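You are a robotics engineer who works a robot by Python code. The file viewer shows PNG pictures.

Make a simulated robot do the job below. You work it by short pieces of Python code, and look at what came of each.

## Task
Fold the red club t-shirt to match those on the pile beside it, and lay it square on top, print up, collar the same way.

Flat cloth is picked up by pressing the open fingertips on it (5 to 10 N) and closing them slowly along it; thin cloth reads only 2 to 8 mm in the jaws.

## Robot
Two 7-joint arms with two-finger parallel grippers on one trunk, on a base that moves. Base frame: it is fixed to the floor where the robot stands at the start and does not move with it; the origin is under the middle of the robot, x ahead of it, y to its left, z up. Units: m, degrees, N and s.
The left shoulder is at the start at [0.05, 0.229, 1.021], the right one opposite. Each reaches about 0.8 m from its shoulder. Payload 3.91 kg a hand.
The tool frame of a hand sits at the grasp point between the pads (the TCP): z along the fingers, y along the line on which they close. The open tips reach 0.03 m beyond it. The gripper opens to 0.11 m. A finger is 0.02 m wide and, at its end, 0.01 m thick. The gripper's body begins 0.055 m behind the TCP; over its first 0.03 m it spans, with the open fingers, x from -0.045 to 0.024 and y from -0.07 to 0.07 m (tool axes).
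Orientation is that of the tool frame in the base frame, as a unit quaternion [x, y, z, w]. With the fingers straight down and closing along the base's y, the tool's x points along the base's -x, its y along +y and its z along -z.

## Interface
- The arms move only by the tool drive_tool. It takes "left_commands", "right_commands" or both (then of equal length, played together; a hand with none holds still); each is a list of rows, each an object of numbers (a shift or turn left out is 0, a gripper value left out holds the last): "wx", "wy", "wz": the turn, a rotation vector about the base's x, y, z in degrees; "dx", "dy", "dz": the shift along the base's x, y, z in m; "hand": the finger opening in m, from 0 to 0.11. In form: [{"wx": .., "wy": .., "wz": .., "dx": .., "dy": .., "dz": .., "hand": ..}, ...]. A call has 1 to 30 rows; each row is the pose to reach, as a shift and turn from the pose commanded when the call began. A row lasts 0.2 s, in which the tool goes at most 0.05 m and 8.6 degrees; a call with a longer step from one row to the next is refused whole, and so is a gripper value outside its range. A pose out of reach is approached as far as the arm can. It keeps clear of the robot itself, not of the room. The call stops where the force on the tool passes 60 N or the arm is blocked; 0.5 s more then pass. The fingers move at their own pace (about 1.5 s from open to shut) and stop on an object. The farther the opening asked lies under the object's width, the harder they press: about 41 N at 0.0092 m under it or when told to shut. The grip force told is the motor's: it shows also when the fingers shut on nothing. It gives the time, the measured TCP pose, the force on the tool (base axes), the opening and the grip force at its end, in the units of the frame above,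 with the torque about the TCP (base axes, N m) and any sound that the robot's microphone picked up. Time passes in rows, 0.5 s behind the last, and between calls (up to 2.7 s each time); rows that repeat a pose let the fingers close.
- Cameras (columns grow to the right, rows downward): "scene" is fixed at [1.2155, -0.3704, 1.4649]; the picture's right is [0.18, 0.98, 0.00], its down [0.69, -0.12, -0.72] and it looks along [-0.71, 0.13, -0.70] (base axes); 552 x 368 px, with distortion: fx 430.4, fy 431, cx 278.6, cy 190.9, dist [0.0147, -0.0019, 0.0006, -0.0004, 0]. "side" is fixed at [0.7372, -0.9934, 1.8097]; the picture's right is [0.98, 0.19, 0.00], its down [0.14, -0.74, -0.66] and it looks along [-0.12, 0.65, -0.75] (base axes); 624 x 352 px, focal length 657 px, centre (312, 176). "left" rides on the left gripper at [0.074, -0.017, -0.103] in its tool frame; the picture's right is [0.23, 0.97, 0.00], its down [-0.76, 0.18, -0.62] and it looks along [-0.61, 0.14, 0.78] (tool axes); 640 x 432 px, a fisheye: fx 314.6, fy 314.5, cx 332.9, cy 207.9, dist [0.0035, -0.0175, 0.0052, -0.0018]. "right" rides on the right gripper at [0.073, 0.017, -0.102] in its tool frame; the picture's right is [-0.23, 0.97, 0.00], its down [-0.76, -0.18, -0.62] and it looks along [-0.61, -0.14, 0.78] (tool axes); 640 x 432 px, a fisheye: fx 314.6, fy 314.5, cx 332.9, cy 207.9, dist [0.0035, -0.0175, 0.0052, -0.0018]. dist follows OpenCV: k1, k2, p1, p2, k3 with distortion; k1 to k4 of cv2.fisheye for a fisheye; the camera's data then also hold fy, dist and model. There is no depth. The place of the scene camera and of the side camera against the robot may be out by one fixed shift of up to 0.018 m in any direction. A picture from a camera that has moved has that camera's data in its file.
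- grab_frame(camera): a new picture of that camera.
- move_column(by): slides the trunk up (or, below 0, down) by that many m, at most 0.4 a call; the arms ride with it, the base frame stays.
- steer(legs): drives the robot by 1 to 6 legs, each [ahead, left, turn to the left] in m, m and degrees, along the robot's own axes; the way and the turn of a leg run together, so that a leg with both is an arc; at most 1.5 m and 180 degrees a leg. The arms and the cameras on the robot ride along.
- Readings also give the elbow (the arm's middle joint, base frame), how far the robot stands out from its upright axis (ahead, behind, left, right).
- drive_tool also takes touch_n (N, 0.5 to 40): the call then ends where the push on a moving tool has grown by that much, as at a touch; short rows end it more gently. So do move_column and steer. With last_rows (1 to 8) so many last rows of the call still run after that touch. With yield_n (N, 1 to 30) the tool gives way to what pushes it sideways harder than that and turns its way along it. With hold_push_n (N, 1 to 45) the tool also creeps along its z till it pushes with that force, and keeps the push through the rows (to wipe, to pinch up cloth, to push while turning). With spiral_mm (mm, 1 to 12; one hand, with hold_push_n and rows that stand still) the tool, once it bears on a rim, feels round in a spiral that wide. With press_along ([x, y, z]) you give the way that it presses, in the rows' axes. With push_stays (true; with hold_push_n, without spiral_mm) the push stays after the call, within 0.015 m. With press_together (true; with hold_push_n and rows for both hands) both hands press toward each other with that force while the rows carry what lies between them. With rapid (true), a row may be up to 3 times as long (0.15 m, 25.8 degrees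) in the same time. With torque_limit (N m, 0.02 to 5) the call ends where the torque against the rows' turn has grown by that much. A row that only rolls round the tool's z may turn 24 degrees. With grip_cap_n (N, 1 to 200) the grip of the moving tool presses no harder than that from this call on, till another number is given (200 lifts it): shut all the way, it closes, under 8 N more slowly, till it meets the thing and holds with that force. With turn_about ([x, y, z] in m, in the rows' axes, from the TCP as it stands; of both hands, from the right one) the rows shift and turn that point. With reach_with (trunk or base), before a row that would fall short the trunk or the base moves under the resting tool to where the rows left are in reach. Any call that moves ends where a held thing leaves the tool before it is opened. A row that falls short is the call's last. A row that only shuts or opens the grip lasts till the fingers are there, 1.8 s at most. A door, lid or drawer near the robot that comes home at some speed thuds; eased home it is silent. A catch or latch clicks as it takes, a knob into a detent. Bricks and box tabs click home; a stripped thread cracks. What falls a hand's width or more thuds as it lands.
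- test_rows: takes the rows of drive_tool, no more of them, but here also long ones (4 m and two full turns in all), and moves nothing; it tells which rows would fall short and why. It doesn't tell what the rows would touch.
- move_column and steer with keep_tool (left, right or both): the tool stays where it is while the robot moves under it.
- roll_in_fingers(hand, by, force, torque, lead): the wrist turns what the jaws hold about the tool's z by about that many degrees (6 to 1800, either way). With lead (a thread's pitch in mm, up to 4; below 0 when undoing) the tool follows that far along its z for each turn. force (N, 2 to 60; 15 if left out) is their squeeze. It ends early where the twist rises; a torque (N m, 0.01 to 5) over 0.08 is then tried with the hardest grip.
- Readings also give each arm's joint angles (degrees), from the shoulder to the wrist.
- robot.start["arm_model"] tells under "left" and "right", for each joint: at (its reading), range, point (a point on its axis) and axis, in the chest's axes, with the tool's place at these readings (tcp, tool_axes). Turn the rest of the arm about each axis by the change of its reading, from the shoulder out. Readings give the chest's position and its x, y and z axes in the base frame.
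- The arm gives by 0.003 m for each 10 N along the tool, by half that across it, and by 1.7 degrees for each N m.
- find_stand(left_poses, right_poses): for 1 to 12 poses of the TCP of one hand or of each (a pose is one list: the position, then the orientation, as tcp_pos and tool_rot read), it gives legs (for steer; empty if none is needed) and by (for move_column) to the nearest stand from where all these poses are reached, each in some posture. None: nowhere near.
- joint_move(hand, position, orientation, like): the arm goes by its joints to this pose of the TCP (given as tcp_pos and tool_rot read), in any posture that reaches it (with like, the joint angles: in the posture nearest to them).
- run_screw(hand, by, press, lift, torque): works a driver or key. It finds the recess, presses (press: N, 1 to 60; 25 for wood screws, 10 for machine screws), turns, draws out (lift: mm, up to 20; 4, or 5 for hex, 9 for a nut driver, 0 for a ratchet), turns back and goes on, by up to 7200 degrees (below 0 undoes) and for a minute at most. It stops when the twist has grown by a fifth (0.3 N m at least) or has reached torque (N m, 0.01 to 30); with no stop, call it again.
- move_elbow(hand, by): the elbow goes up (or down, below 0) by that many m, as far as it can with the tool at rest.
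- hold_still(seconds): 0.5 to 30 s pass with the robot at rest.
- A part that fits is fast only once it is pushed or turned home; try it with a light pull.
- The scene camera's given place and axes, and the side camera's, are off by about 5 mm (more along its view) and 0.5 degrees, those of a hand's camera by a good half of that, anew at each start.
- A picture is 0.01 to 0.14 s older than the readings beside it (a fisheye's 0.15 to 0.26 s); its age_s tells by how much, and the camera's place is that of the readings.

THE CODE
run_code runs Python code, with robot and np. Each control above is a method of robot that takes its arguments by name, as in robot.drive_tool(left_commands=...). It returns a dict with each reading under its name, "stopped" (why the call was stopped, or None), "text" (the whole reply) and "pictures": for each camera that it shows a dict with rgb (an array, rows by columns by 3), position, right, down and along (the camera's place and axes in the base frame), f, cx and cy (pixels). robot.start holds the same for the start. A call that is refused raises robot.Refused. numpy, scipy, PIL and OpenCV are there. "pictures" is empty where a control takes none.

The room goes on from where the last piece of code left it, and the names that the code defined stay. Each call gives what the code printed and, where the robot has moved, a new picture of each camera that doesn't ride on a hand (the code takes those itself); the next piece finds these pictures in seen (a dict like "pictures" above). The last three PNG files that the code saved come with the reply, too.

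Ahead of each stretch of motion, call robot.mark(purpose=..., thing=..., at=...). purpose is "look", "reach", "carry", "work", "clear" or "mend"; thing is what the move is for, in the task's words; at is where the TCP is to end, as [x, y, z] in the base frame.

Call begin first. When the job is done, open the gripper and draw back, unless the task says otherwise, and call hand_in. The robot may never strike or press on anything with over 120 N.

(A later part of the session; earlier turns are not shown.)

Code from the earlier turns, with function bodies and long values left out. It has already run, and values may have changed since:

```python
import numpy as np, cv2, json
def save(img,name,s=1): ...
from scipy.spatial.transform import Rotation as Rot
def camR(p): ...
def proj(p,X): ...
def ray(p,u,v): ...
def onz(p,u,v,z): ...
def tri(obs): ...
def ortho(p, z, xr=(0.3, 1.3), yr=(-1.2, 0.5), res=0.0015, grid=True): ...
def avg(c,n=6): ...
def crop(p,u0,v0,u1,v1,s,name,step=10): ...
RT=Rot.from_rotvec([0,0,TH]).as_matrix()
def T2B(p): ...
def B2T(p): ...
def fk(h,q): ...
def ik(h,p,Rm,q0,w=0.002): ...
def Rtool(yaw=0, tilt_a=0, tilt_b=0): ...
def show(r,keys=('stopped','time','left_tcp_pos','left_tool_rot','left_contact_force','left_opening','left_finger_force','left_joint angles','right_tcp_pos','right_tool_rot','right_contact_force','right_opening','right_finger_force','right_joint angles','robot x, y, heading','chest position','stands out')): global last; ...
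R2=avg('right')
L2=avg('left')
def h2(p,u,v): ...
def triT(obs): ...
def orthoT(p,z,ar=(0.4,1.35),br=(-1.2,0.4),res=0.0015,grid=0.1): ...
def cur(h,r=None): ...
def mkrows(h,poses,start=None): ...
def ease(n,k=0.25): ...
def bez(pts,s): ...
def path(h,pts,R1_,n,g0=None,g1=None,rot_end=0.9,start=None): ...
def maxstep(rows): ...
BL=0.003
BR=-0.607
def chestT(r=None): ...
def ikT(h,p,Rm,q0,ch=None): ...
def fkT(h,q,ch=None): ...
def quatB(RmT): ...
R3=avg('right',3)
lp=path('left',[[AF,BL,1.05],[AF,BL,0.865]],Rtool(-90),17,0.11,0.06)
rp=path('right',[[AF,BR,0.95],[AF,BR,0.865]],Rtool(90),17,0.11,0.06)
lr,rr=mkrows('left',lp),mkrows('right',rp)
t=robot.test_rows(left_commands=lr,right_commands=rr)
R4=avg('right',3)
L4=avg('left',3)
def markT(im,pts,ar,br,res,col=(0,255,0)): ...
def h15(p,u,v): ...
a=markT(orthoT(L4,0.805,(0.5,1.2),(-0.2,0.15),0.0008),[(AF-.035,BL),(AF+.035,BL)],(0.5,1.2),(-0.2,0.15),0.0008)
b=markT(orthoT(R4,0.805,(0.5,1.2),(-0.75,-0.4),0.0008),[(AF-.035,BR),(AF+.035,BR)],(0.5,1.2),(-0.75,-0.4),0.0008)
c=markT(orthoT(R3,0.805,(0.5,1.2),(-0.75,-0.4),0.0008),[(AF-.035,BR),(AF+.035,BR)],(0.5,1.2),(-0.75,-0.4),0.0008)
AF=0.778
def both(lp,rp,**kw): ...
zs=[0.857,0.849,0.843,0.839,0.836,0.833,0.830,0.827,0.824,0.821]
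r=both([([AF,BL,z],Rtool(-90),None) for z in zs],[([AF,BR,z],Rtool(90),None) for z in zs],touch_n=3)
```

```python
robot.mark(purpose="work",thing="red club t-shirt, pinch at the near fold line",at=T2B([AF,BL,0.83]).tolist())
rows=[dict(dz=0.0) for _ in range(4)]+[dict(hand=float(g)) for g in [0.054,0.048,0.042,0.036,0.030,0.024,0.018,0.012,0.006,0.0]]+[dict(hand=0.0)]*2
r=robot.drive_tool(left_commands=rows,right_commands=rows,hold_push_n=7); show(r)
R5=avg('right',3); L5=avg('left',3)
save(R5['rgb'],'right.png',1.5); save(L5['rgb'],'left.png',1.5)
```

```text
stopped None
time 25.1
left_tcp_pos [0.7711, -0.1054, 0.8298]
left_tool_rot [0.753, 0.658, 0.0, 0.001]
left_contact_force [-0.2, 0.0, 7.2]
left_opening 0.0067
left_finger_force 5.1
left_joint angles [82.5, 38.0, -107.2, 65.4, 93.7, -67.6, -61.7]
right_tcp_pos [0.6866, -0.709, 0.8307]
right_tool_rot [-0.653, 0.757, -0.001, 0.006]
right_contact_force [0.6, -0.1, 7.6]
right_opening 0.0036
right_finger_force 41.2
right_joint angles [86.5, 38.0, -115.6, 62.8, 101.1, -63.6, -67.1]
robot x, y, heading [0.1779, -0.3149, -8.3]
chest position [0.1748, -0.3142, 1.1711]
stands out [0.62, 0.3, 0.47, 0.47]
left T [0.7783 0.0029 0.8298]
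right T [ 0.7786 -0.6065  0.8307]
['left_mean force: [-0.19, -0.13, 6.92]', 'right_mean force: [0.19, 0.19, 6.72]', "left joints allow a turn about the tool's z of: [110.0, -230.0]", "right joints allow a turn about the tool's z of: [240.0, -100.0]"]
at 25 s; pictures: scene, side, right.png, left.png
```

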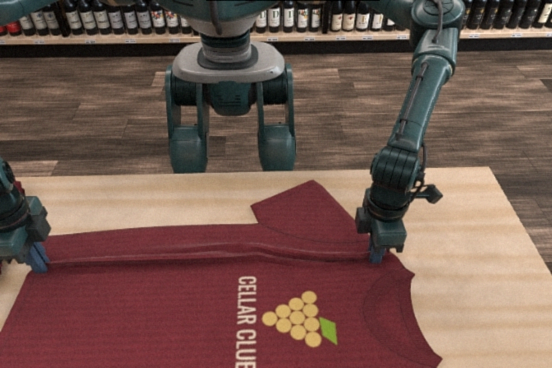

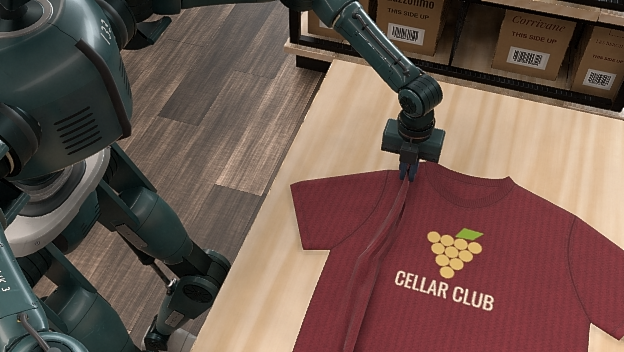

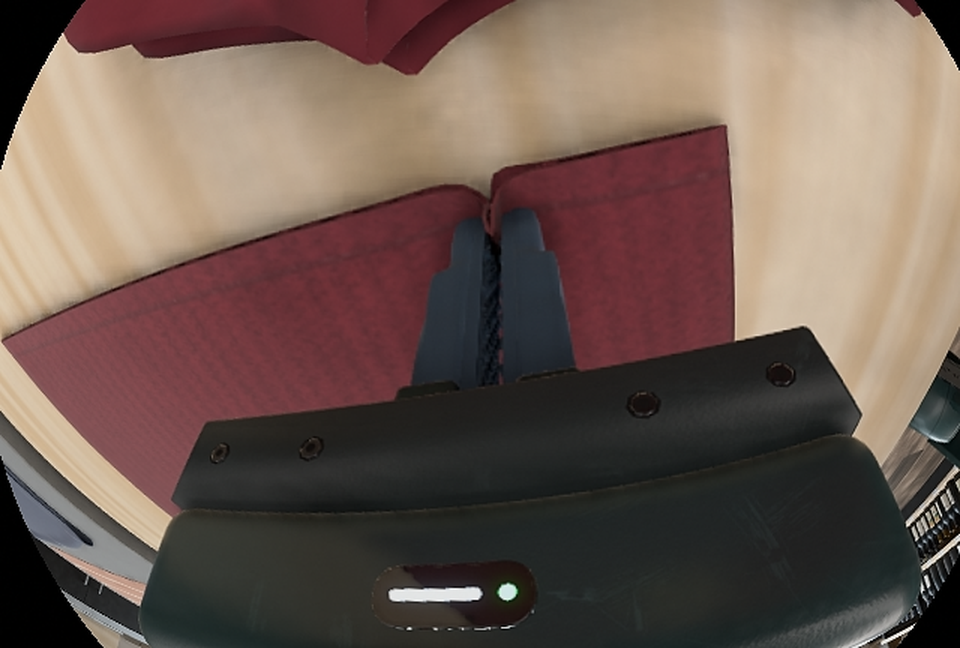

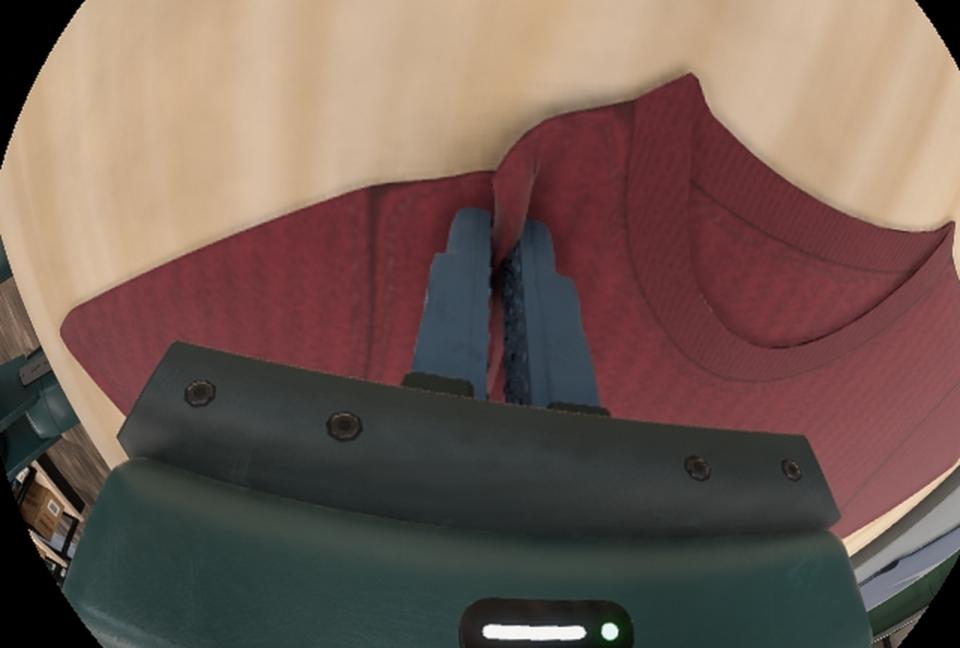

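```python
r=robot.grab_frame(camera='left'); print(r['text'])
crop(R5,270,90,390,190,8,'c1.png'); crop(L5,280,70,400,200,7,'c2.png')
```

```text
taken
at 25 s; pictures: c1.png, c2.png
```

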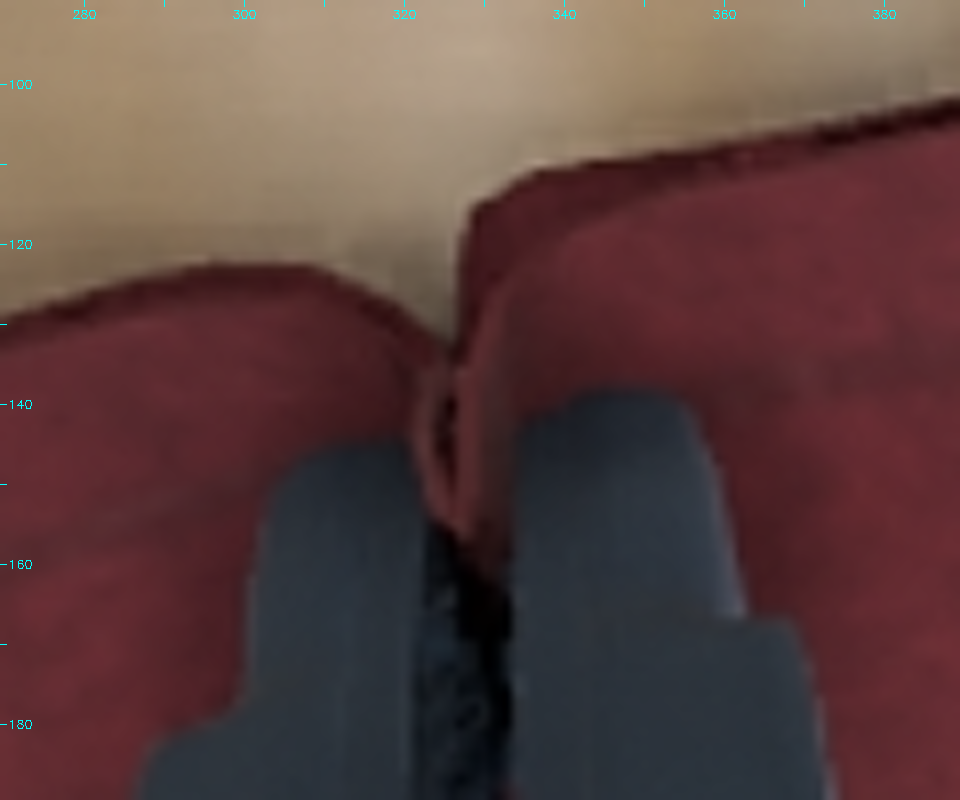

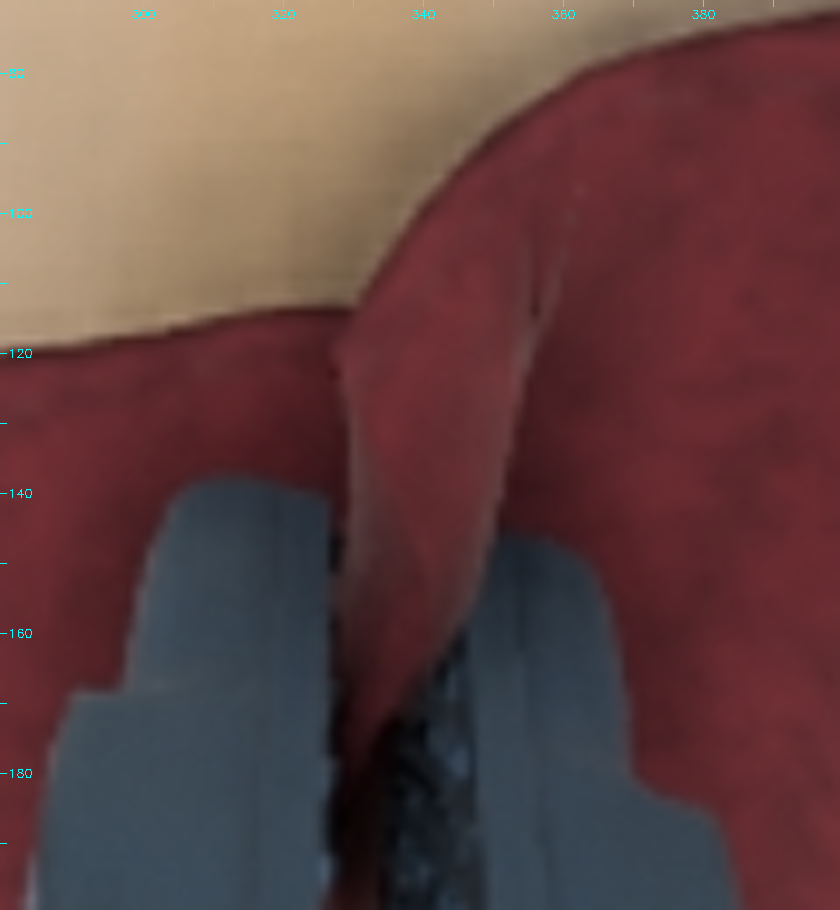

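```python
robot.mark(purpose="work",thing="red club t-shirt, lift by the near fold line to fold the sides under",at=T2B([0.64,0.06,1.35]).tolist())
n=8
lp=path('left',[[0.778,0.003,0.90],[0.775,0.015,0.98]],Rtool(-90,8),n,None,0.0,1.0)
rp=path('right',[[0.778,-0.607,0.90],[0.775,-0.598,0.98]],Rtool(90,8),n,None,0.0,1.0)
r=both(lp,rp); show(r)
R6=avg('right',3); L6=avg('left',3)
save(R6['rgb'],'right.png',1.5); save(L6['rgb'],'left.png',1.5)
```

```text
stopped None
time 27.1
left_tcp_pos [0.7695, -0.0923, 0.9766]
left_tool_rot [0.754, 0.653, 0.042, 0.05]
left_contact_force [-0.1, -0.7, -0.4]
left_opening 0.0039
left_finger_force 41.0
left_joint angles [97.8, 48.8, -103.3, 82.1, 92.0, -77.1, -56.8]
right_tcp_pos [0.6834, -0.7006, 0.9752]
right_tool_rot [-0.657, 0.751, -0.05, 0.042]
right_contact_force [0.5, 0.5, -0.6]
right_opening 0.0036
right_finger_force 40.6
right_joint angles [103.5, 46.9, -112.8, 80.9, 97.1, -72.6, -58.6]
robot x, y, heading [0.178, -0.3149, -8.3]
chest position [0.1759, -0.3146, 1.1724]
stands out [0.61, 0.3, 0.52, 0.51]
left T [0.7749 0.0157 0.9766]
right T [ 0.7743 -0.5987  0.9752]
["left joints allow a turn about the tool's z of: [110.0, -230.0]", "right joints allow a turn about the tool's z of: [230.0, -110.0]"]
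at 27 s; pictures: scene, side, right.png, left.png
```

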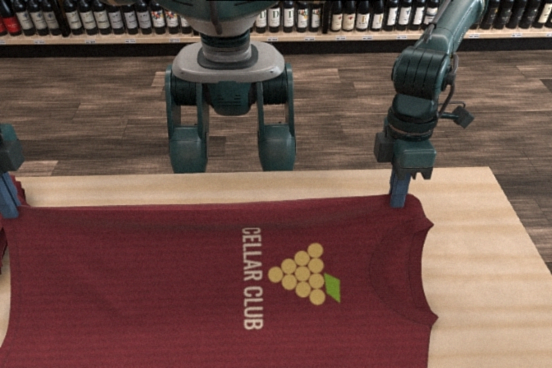

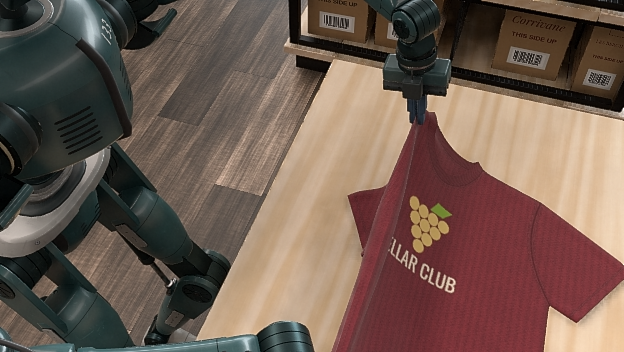

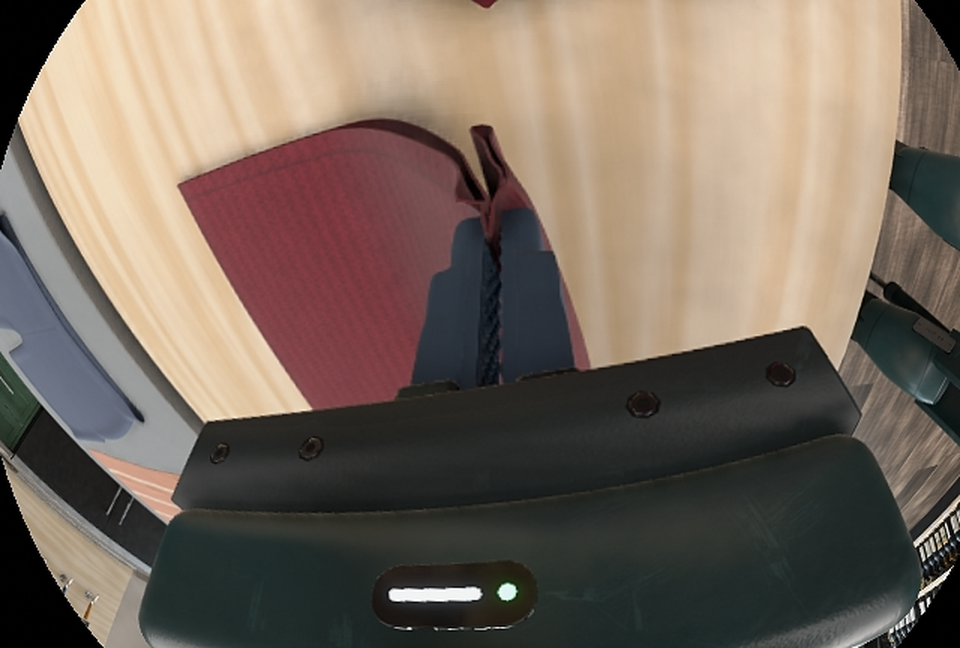

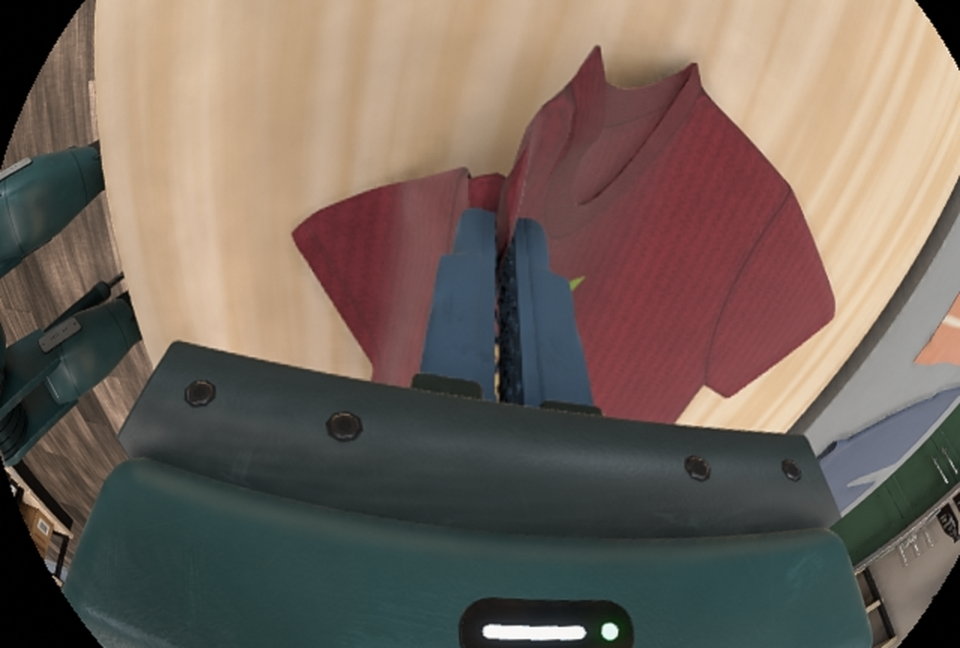

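```python
n=14
lp=path('left',[[0.765,0.035,1.15],[0.70,0.065,1.33],[0.64,0.065,1.365]],Rtool(-90,30),n,None,0.0,1.0)
rp=path('right',[[0.765,-0.582,1.15],[0.70,-0.554,1.33],[0.64,-0.554,1.365]],Rtool(90,30),n,None,0.0,1.0)
print(maxstep(mkrows('left',lp)))
t=robot.test_rows(left_commands=mkrows('left',lp),right_commands=mkrows('right',rp)); print(t['text'])
if 'every row' in t['text']:
    r=both(lp,rp); show(r)
R7=avg('right',3); L7=avg('left',3)
save(R7['rgb'],'right.png',1.5); save(L7['rgb'],'left.png',1.5)
```

```text
(np.float64(0.0391), np.float64(2.08))
every row is in reach
stopped None
time 30.7
left_tcp_pos [0.6428, -0.0252, 1.3647]
left_tool_rot [0.727, 0.635, 0.171, 0.196]
left_contact_force [-0.2, -1.1, -0.4]
left_opening 0.0036
left_finger_force 41.2
left_joint angles [139.3, 58.4, -85.4, 87.8, 99.4, -111.3, -57.9]
right_tcp_pos [0.557, -0.6369, 1.3646]
right_tool_rot [-0.636, 0.728, -0.194, 0.167]
right_contact_force [0.4, 1.1, -0.7]
right_opening 0.0034
right_finger_force 40.9
right_joint angles [146.8, 48.8, -96.8, 91.1, 108.3, -103.2, -47.3]
robot x, y, heading [0.1779, -0.3149, -8.3]
chest position [0.1762, -0.3145, 1.1717]
stands out [0.45, 0.3, 0.54, 0.52]
left T [0.6401 0.0645 1.3647]
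right T [ 0.6402 -0.5532  1.3646]
["left joints allow a turn about the tool's z of: [110.0, -230.0]", "right joints allow a turn about the tool's z of: [220.0, -120.0]"]
at 31 s; pictures: scene, side, right.png, left.png
```

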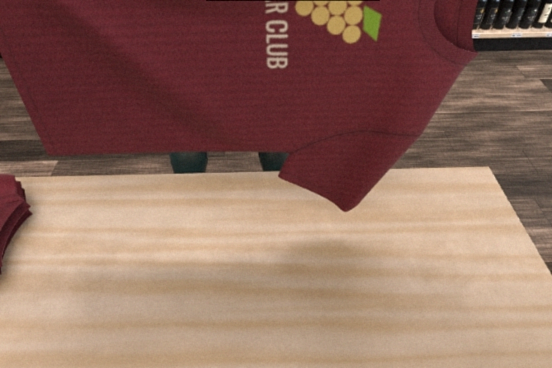

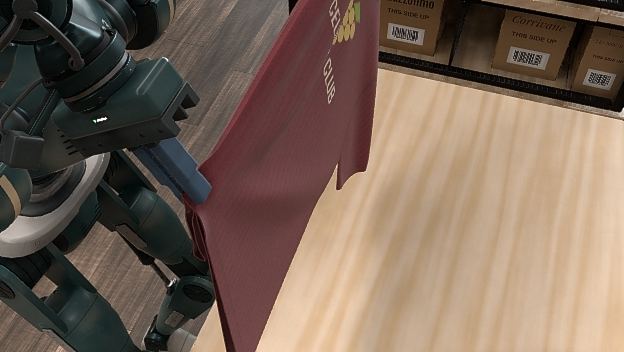

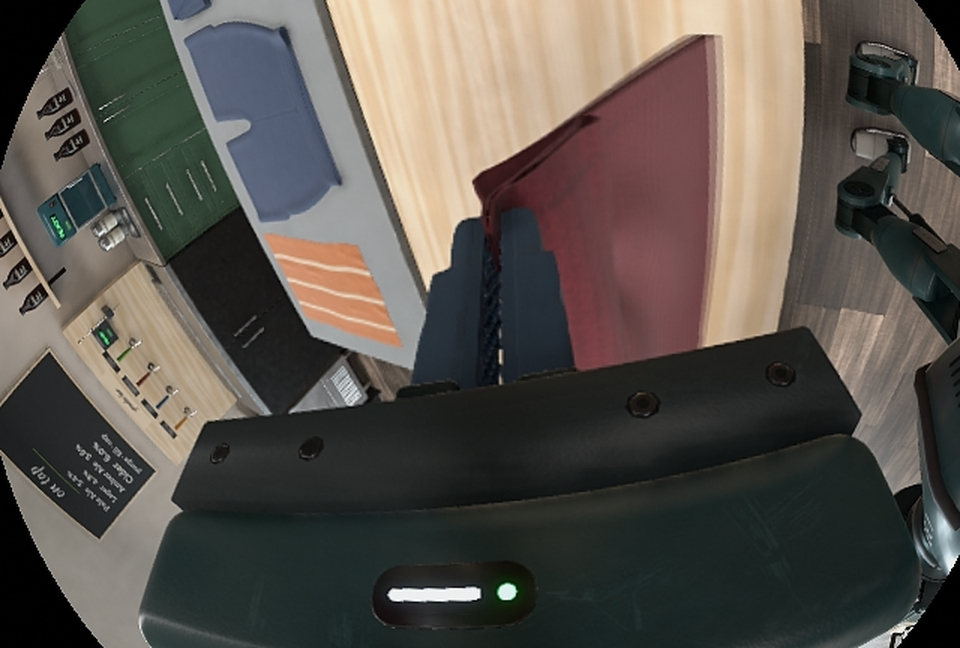

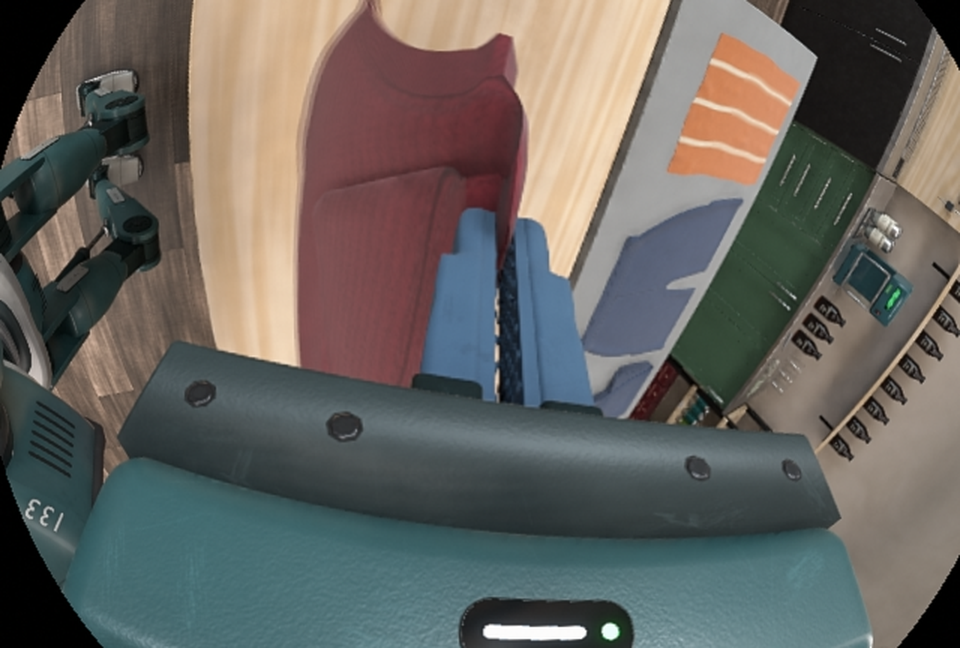

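```python
S7=avg('scene',3); D7=avg('side',3); R7=avg('right',2); L7=avg('left',2)
def ona(p,u,v,a):
    d=B2T(ray(p,u,v)); o=B2T(p['position']); return o+d*(a-o[0])/d[0]
def frontT(p,a,zr=(0.78,1.42),br=(-0.7,0.2),res=0.0012):
    zs=np.arange(zr[1],zr[0],-res); bs=np.arange(br[0],br[1],res)
    B,Z=np.meshgrid(bs,zs); W=np.stack([np.full(B.size,a),B.ravel(),Z.ravel()],1)@RT.T
    uv=proj(p,W).reshape(len(zs),len(bs),2).astype(np.float32)
    im=cv2.remap(np.ascontiguousarray(p['rgb']).astype(np.uint8),uv[...,0],uv[...,1],cv2.INTER_CUBIC)
    for z in np.arange(np.ceil(zr[0]*10)/10,zr[1],0.1):
        r_=int(round((zr[1]-z)/res)); cv2.line(im,(0,r_),(im.shape[1],r_),(0,160,160),1); cv2.putText(im,'%.1f'%z,(2,r_-2),0,0.45,(0,255,255),1)
    for b in np.arange(np.ceil(br[0]*10)/10,br[1],0.1):
        c=int(round((b-br[0])/res)); cv2.line(im,(c,0),(c,im.shape[0]),(0,160,160),1); cv2.putText(im,'%.1f'%b,(c+2,12),0,0.45,(0,255,255),1)
    return im
save(frontT(S7,0.65),'o1.png'); save(D7['rgb'],'side.png',2); save(S7['rgb'],'scene.png',2)
```

```text
at 33 s; pictures: o1.png, side.png, scene.png
```

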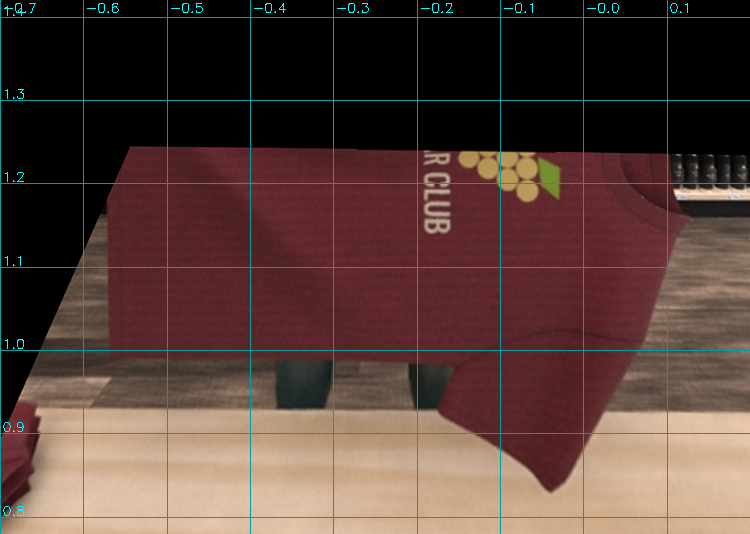

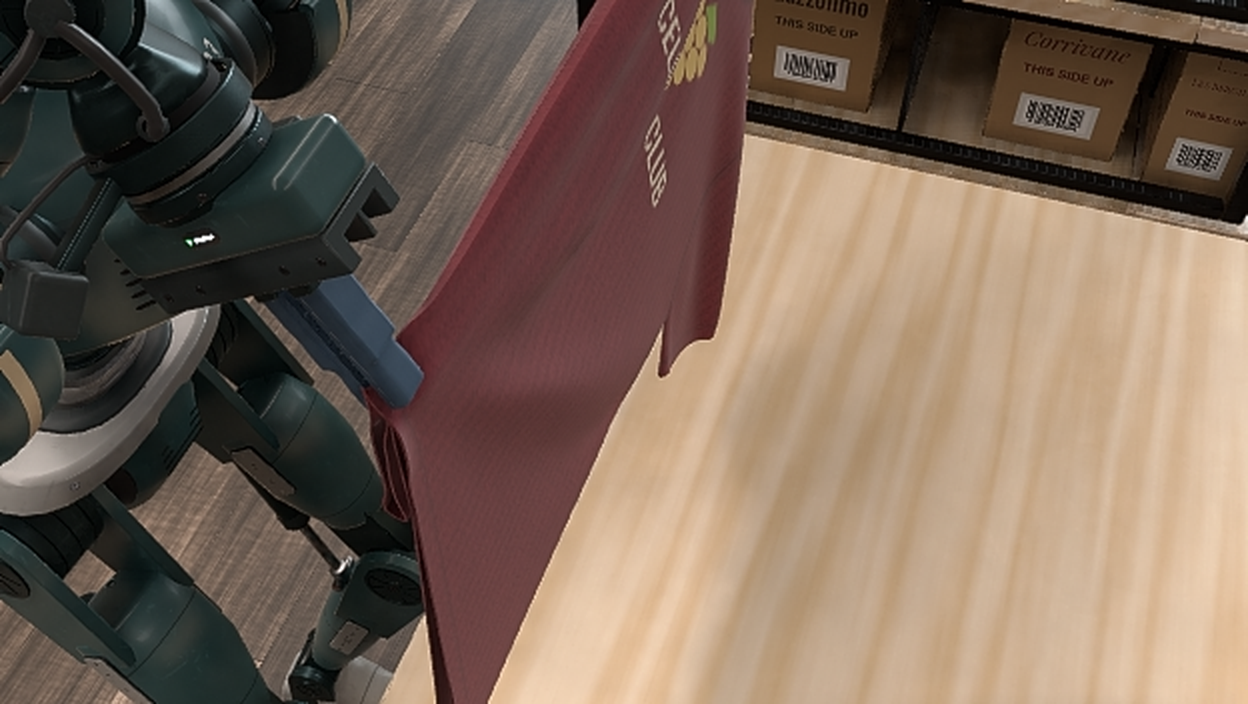

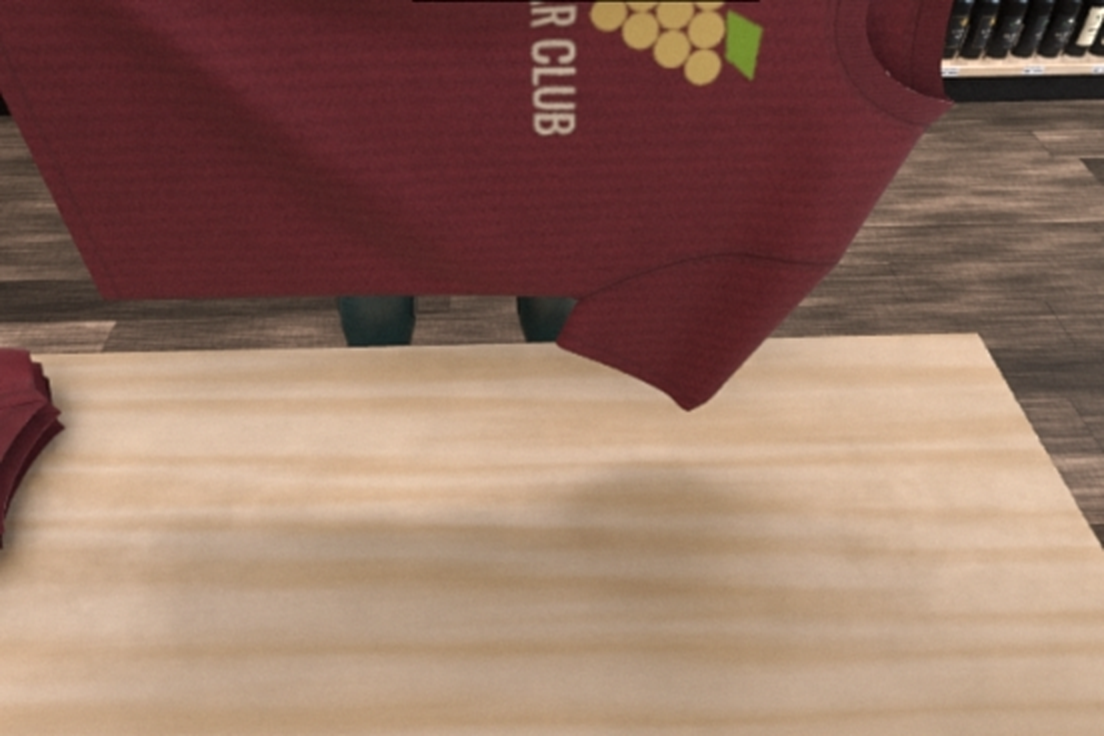

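```python
BLh,BRh=0.0655,-0.555
robot.mark(purpose="work",thing="red club t-shirt, lay the far sleeve and side down to fold them under",at=T2B([0.90,BLh,1.10]).tolist())
n=16
pts=[(0.655,1.31),(0.74,1.255),(0.90,1.10)]
lp=path('left',[[a,BLh,z] for a,z in pts],Rtool(-90,30),n,None,0.0,1.0)
rp=path('right',[[a,BRh,z] for a,z in pts],Rtool(90,30),n,None,0.0,1.0)
print([np.round(p[0][[0,2]],3).tolist() for p in lp])
t=robot.test_rows(left_commands=mkrows('left',lp),right_commands=mkrows('right',rp)); print(t['text'])
if 'every row' in t['text']:
    r=both(lp,rp); show(r)
R8=avg('right',2); L8=avg('left',2)
save(R8['rgb'],'right.png',1.5); save(L8['rgb'],'left.png',1.5)
```

```text
[[0.642, 1.36], [0.647, 1.348], [0.658, 1.331], [0.676, 1.309], [0.697, 1.288], [0.719, 1.267], [0.741, 1.247], [0.763, 1.227], [0.786, 1.207], [0.808, 1.186], [0.83, 1.166], [0.852, 1.146], [0.872, 1.127], [0.887, 1.113], [0.896, 1.104], [0.9, 1.1]]
every row is in reach
stopped None
time 37.2
left_tcp_pos [0.8997, -0.0604, 1.0997]
left_tool_rot [0.728, 0.634, 0.171, 0.196]
left_contact_force [0.0, -1.3, -0.2]
left_opening 0.0036
left_finger_force 41.1
left_joint angles [102.7, 40.9, -96.0, 56.5, 88.1, -68.4, -72.9]
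right_tcp_pos [0.8143, -0.675, 1.1]
right_tool_rot [-0.633, 0.729, -0.197, 0.171]
right_contact_force [0.0, 1.3, -0.8]
right_opening 0.0034
right_finger_force 41.1
right_joint angles [108.4, 32.1, -107.6, 60.2, 93.2, -64.3, -61.3]
robot x, y, heading [0.1779, -0.3149, -8.3]
chest position [0.1761, -0.3145, 1.1715]
stands out [0.71, 0.3, 0.48, 0.45]
left T [0.8994 0.0654 1.0997]
right T [ 0.9003 -0.5551  1.1   ]
["left joints allow a turn about the tool's z of: [90.0, -240.0]", "right joints allow a turn about the tool's z of: [230.0, -110.0]"]
at 38 s; pictures: scene, side, right.png, left.png
```

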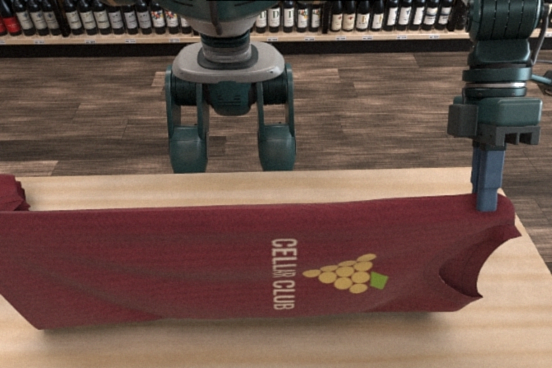

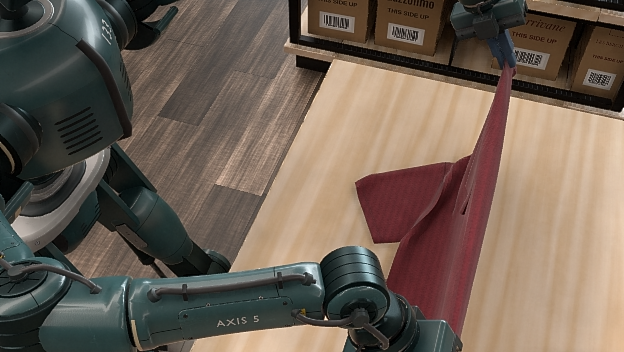

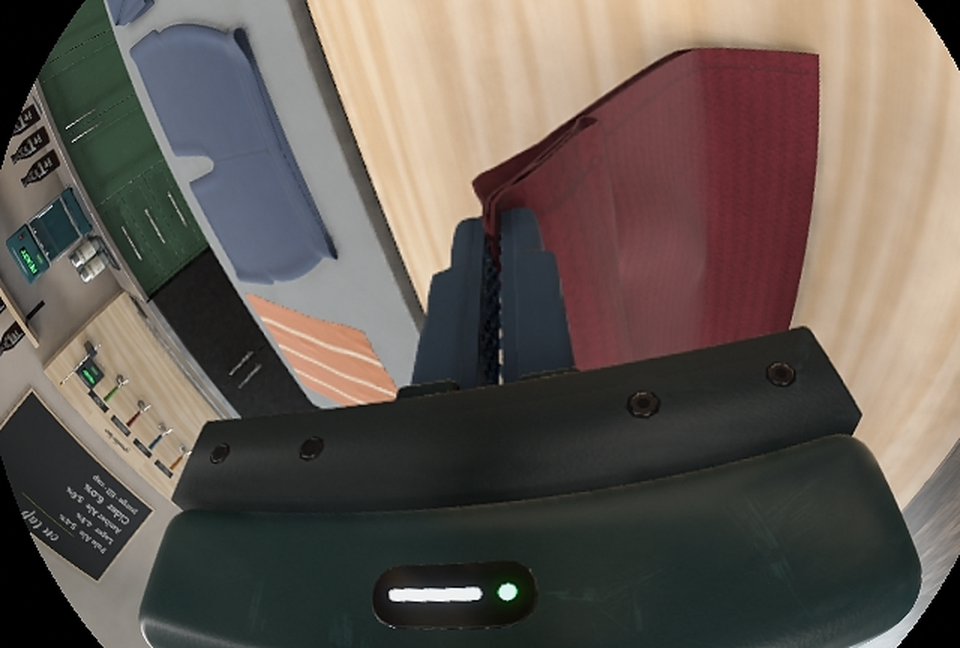

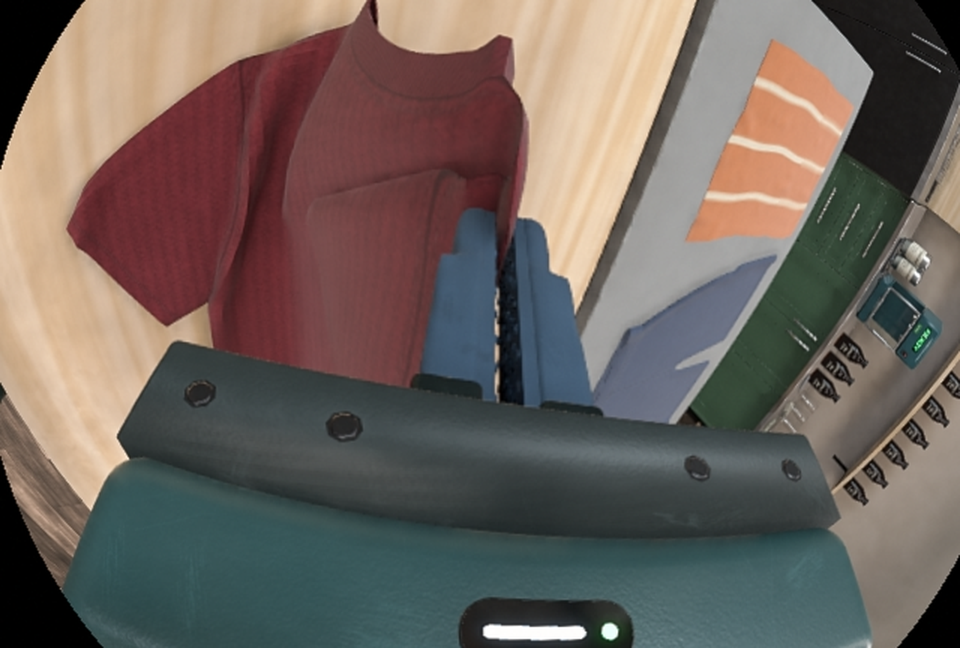

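```python
D8=avg('side',3); S8=avg('scene',3)
ar=(0.5,1.05); br=(-0.7,0.2)
save(np.vstack([np.hstack([orthoT(L8,0.803,ar,br,0.0014),orthoT(R8,0.803,ar,br,0.0014)]),np.hstack([orthoT(D8,0.806,ar,br,0.0014),orthoT(S8,0.806,ar,br,0.0014)])]),'o1.png')
crop(D8,340,110,540,310,5,'c1.png')
def oT(ob,z): return B2T(onz(ob[0],ob[1],ob[2],z)).round(4)
print(oT(h15(R8,819,54),0.803),oT(h15(R8,797,325),0.803),oT(h15(L8,209,302),0.803),oT(h15(L8,67,229),0.803),oT(h15(L8,241,61),0.803))
```

```text
[ 0.7971 -0.5657  0.803 ] [ 0.7924 -0.3069  0.803 ] [ 0.8041 -0.1525  0.803 ] [ 0.6813 -0.0499  0.803 ] [0.8453 0.0695 0.803 ]
at 38 s; pictures: o1.png, c1.png
```

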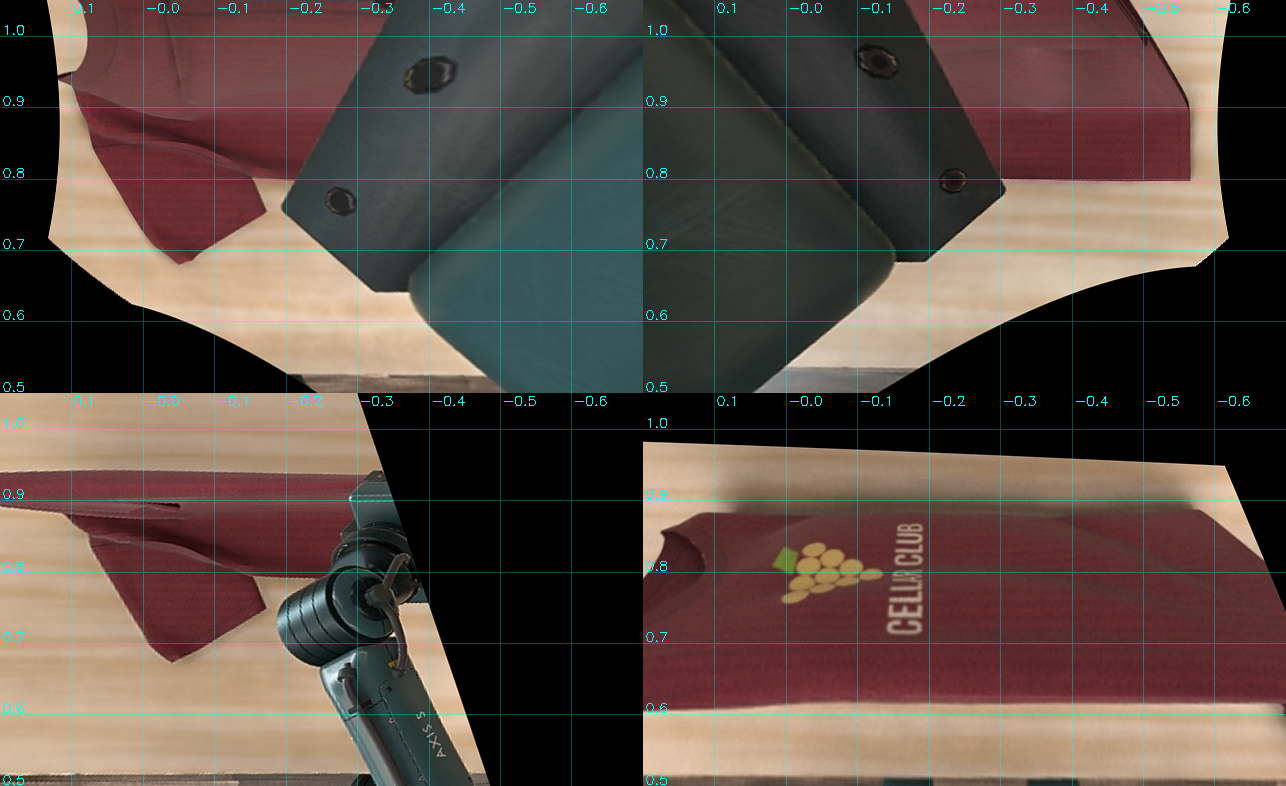

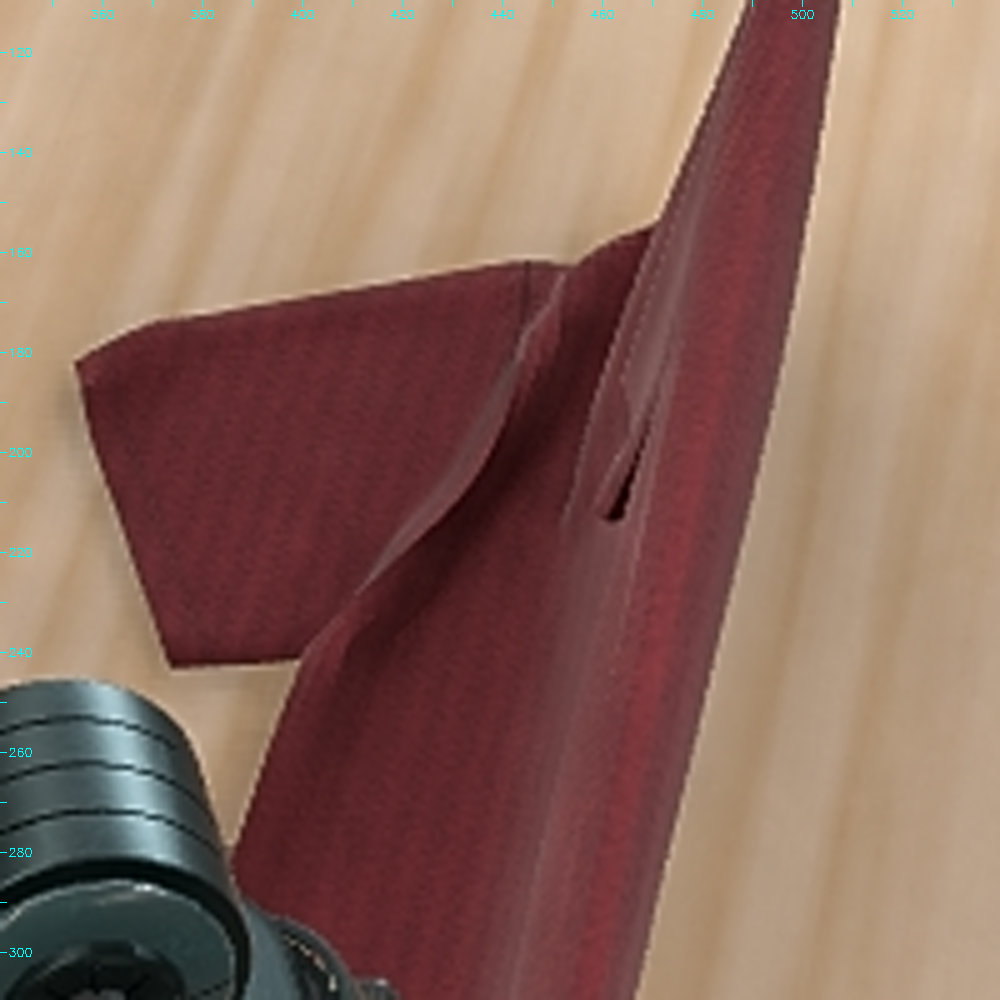

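```python
robot.mark(purpose="work",thing="red club t-shirt, lay the front down over both folded sides",at=T2B([0.63,BLh,0.835]).tolist())
n=17
pts=[(0.80,1.05),(0.72,0.96),(0.668,0.885)]
lp=path('left',[[a,BLh,z] for a,z in pts],Rtool(-90,38),n,None,0.0,1.0)
rp=path('right',[[a,BRh,z] for a,z in pts],Rtool(90,38),n,None,0.0,1.0)
ext=lambda p,b,y:p+[([0.62,b,0.835],Rtool(y,40),None)]
t=robot.test_rows(left_commands=mkrows('left',ext(lp,BLh,-90)),right_commands=mkrows('right',ext(rp,BRh,90))); print(t['text'])
if 'every row' in t['text']:
    r=both(lp,rp); show(r)
R9=avg('right',2); L9=avg('left',2); D9=avg('side',2); S9=avg('scene',2)
save(R9['rgb'],'right.png',1.5); save(L9['rgb'],'left.png',1.5)
save(np.vstack([np.hstack([orthoT(L9,0.808,ar,br,0.0014),orthoT(R9,0.808,ar,br,0.0014)]),np.hstack([orthoT(D9,0.815,ar,br,0.0014),orthoT(S9,0.815,ar,br,0.0014)])]),'o1.png')
```

```text
every row is in reach
stopped None
time 41.9
left_tcp_pos [0.6706, -0.0277, 0.8857]
left_tool_rot [0.716, 0.618, 0.214, 0.245]
left_contact_force [0.1, -1.2, 0.2]
left_opening 0.0036
left_finger_force 41.4
left_joint angles [84.3, 80.2, -112.0, 120.7, 36.3, -44.5, -23.7]
right_tcp_pos [0.5841, -0.643, 0.8855]
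right_tool_rot [-0.618, 0.716, -0.243, 0.214]
right_contact_force [0.1, 1.2, -0.5]
right_opening 0.0034
right_finger_force 41.2
right_joint angles [92.9, 64.1, -122.8, 124.7, 30.2, -54.3, -3.4]
robot x, y, heading [0.178, -0.3149, -8.3]
chest position [0.1761, -0.3145, 1.1722]
stands out [0.48, 0.3, 0.6, 0.57]
left T [0.6679 0.0659 0.8857]
right T [ 0.6679 -0.5555  0.8855]
["left joints allow a turn about the tool's z of: [160.0, -200.0]", "right joints allow a turn about the tool's z of: [190.0, -180.0]"]
at 42 s; pictures: scene, side, right.png, left.png, o1.png
```

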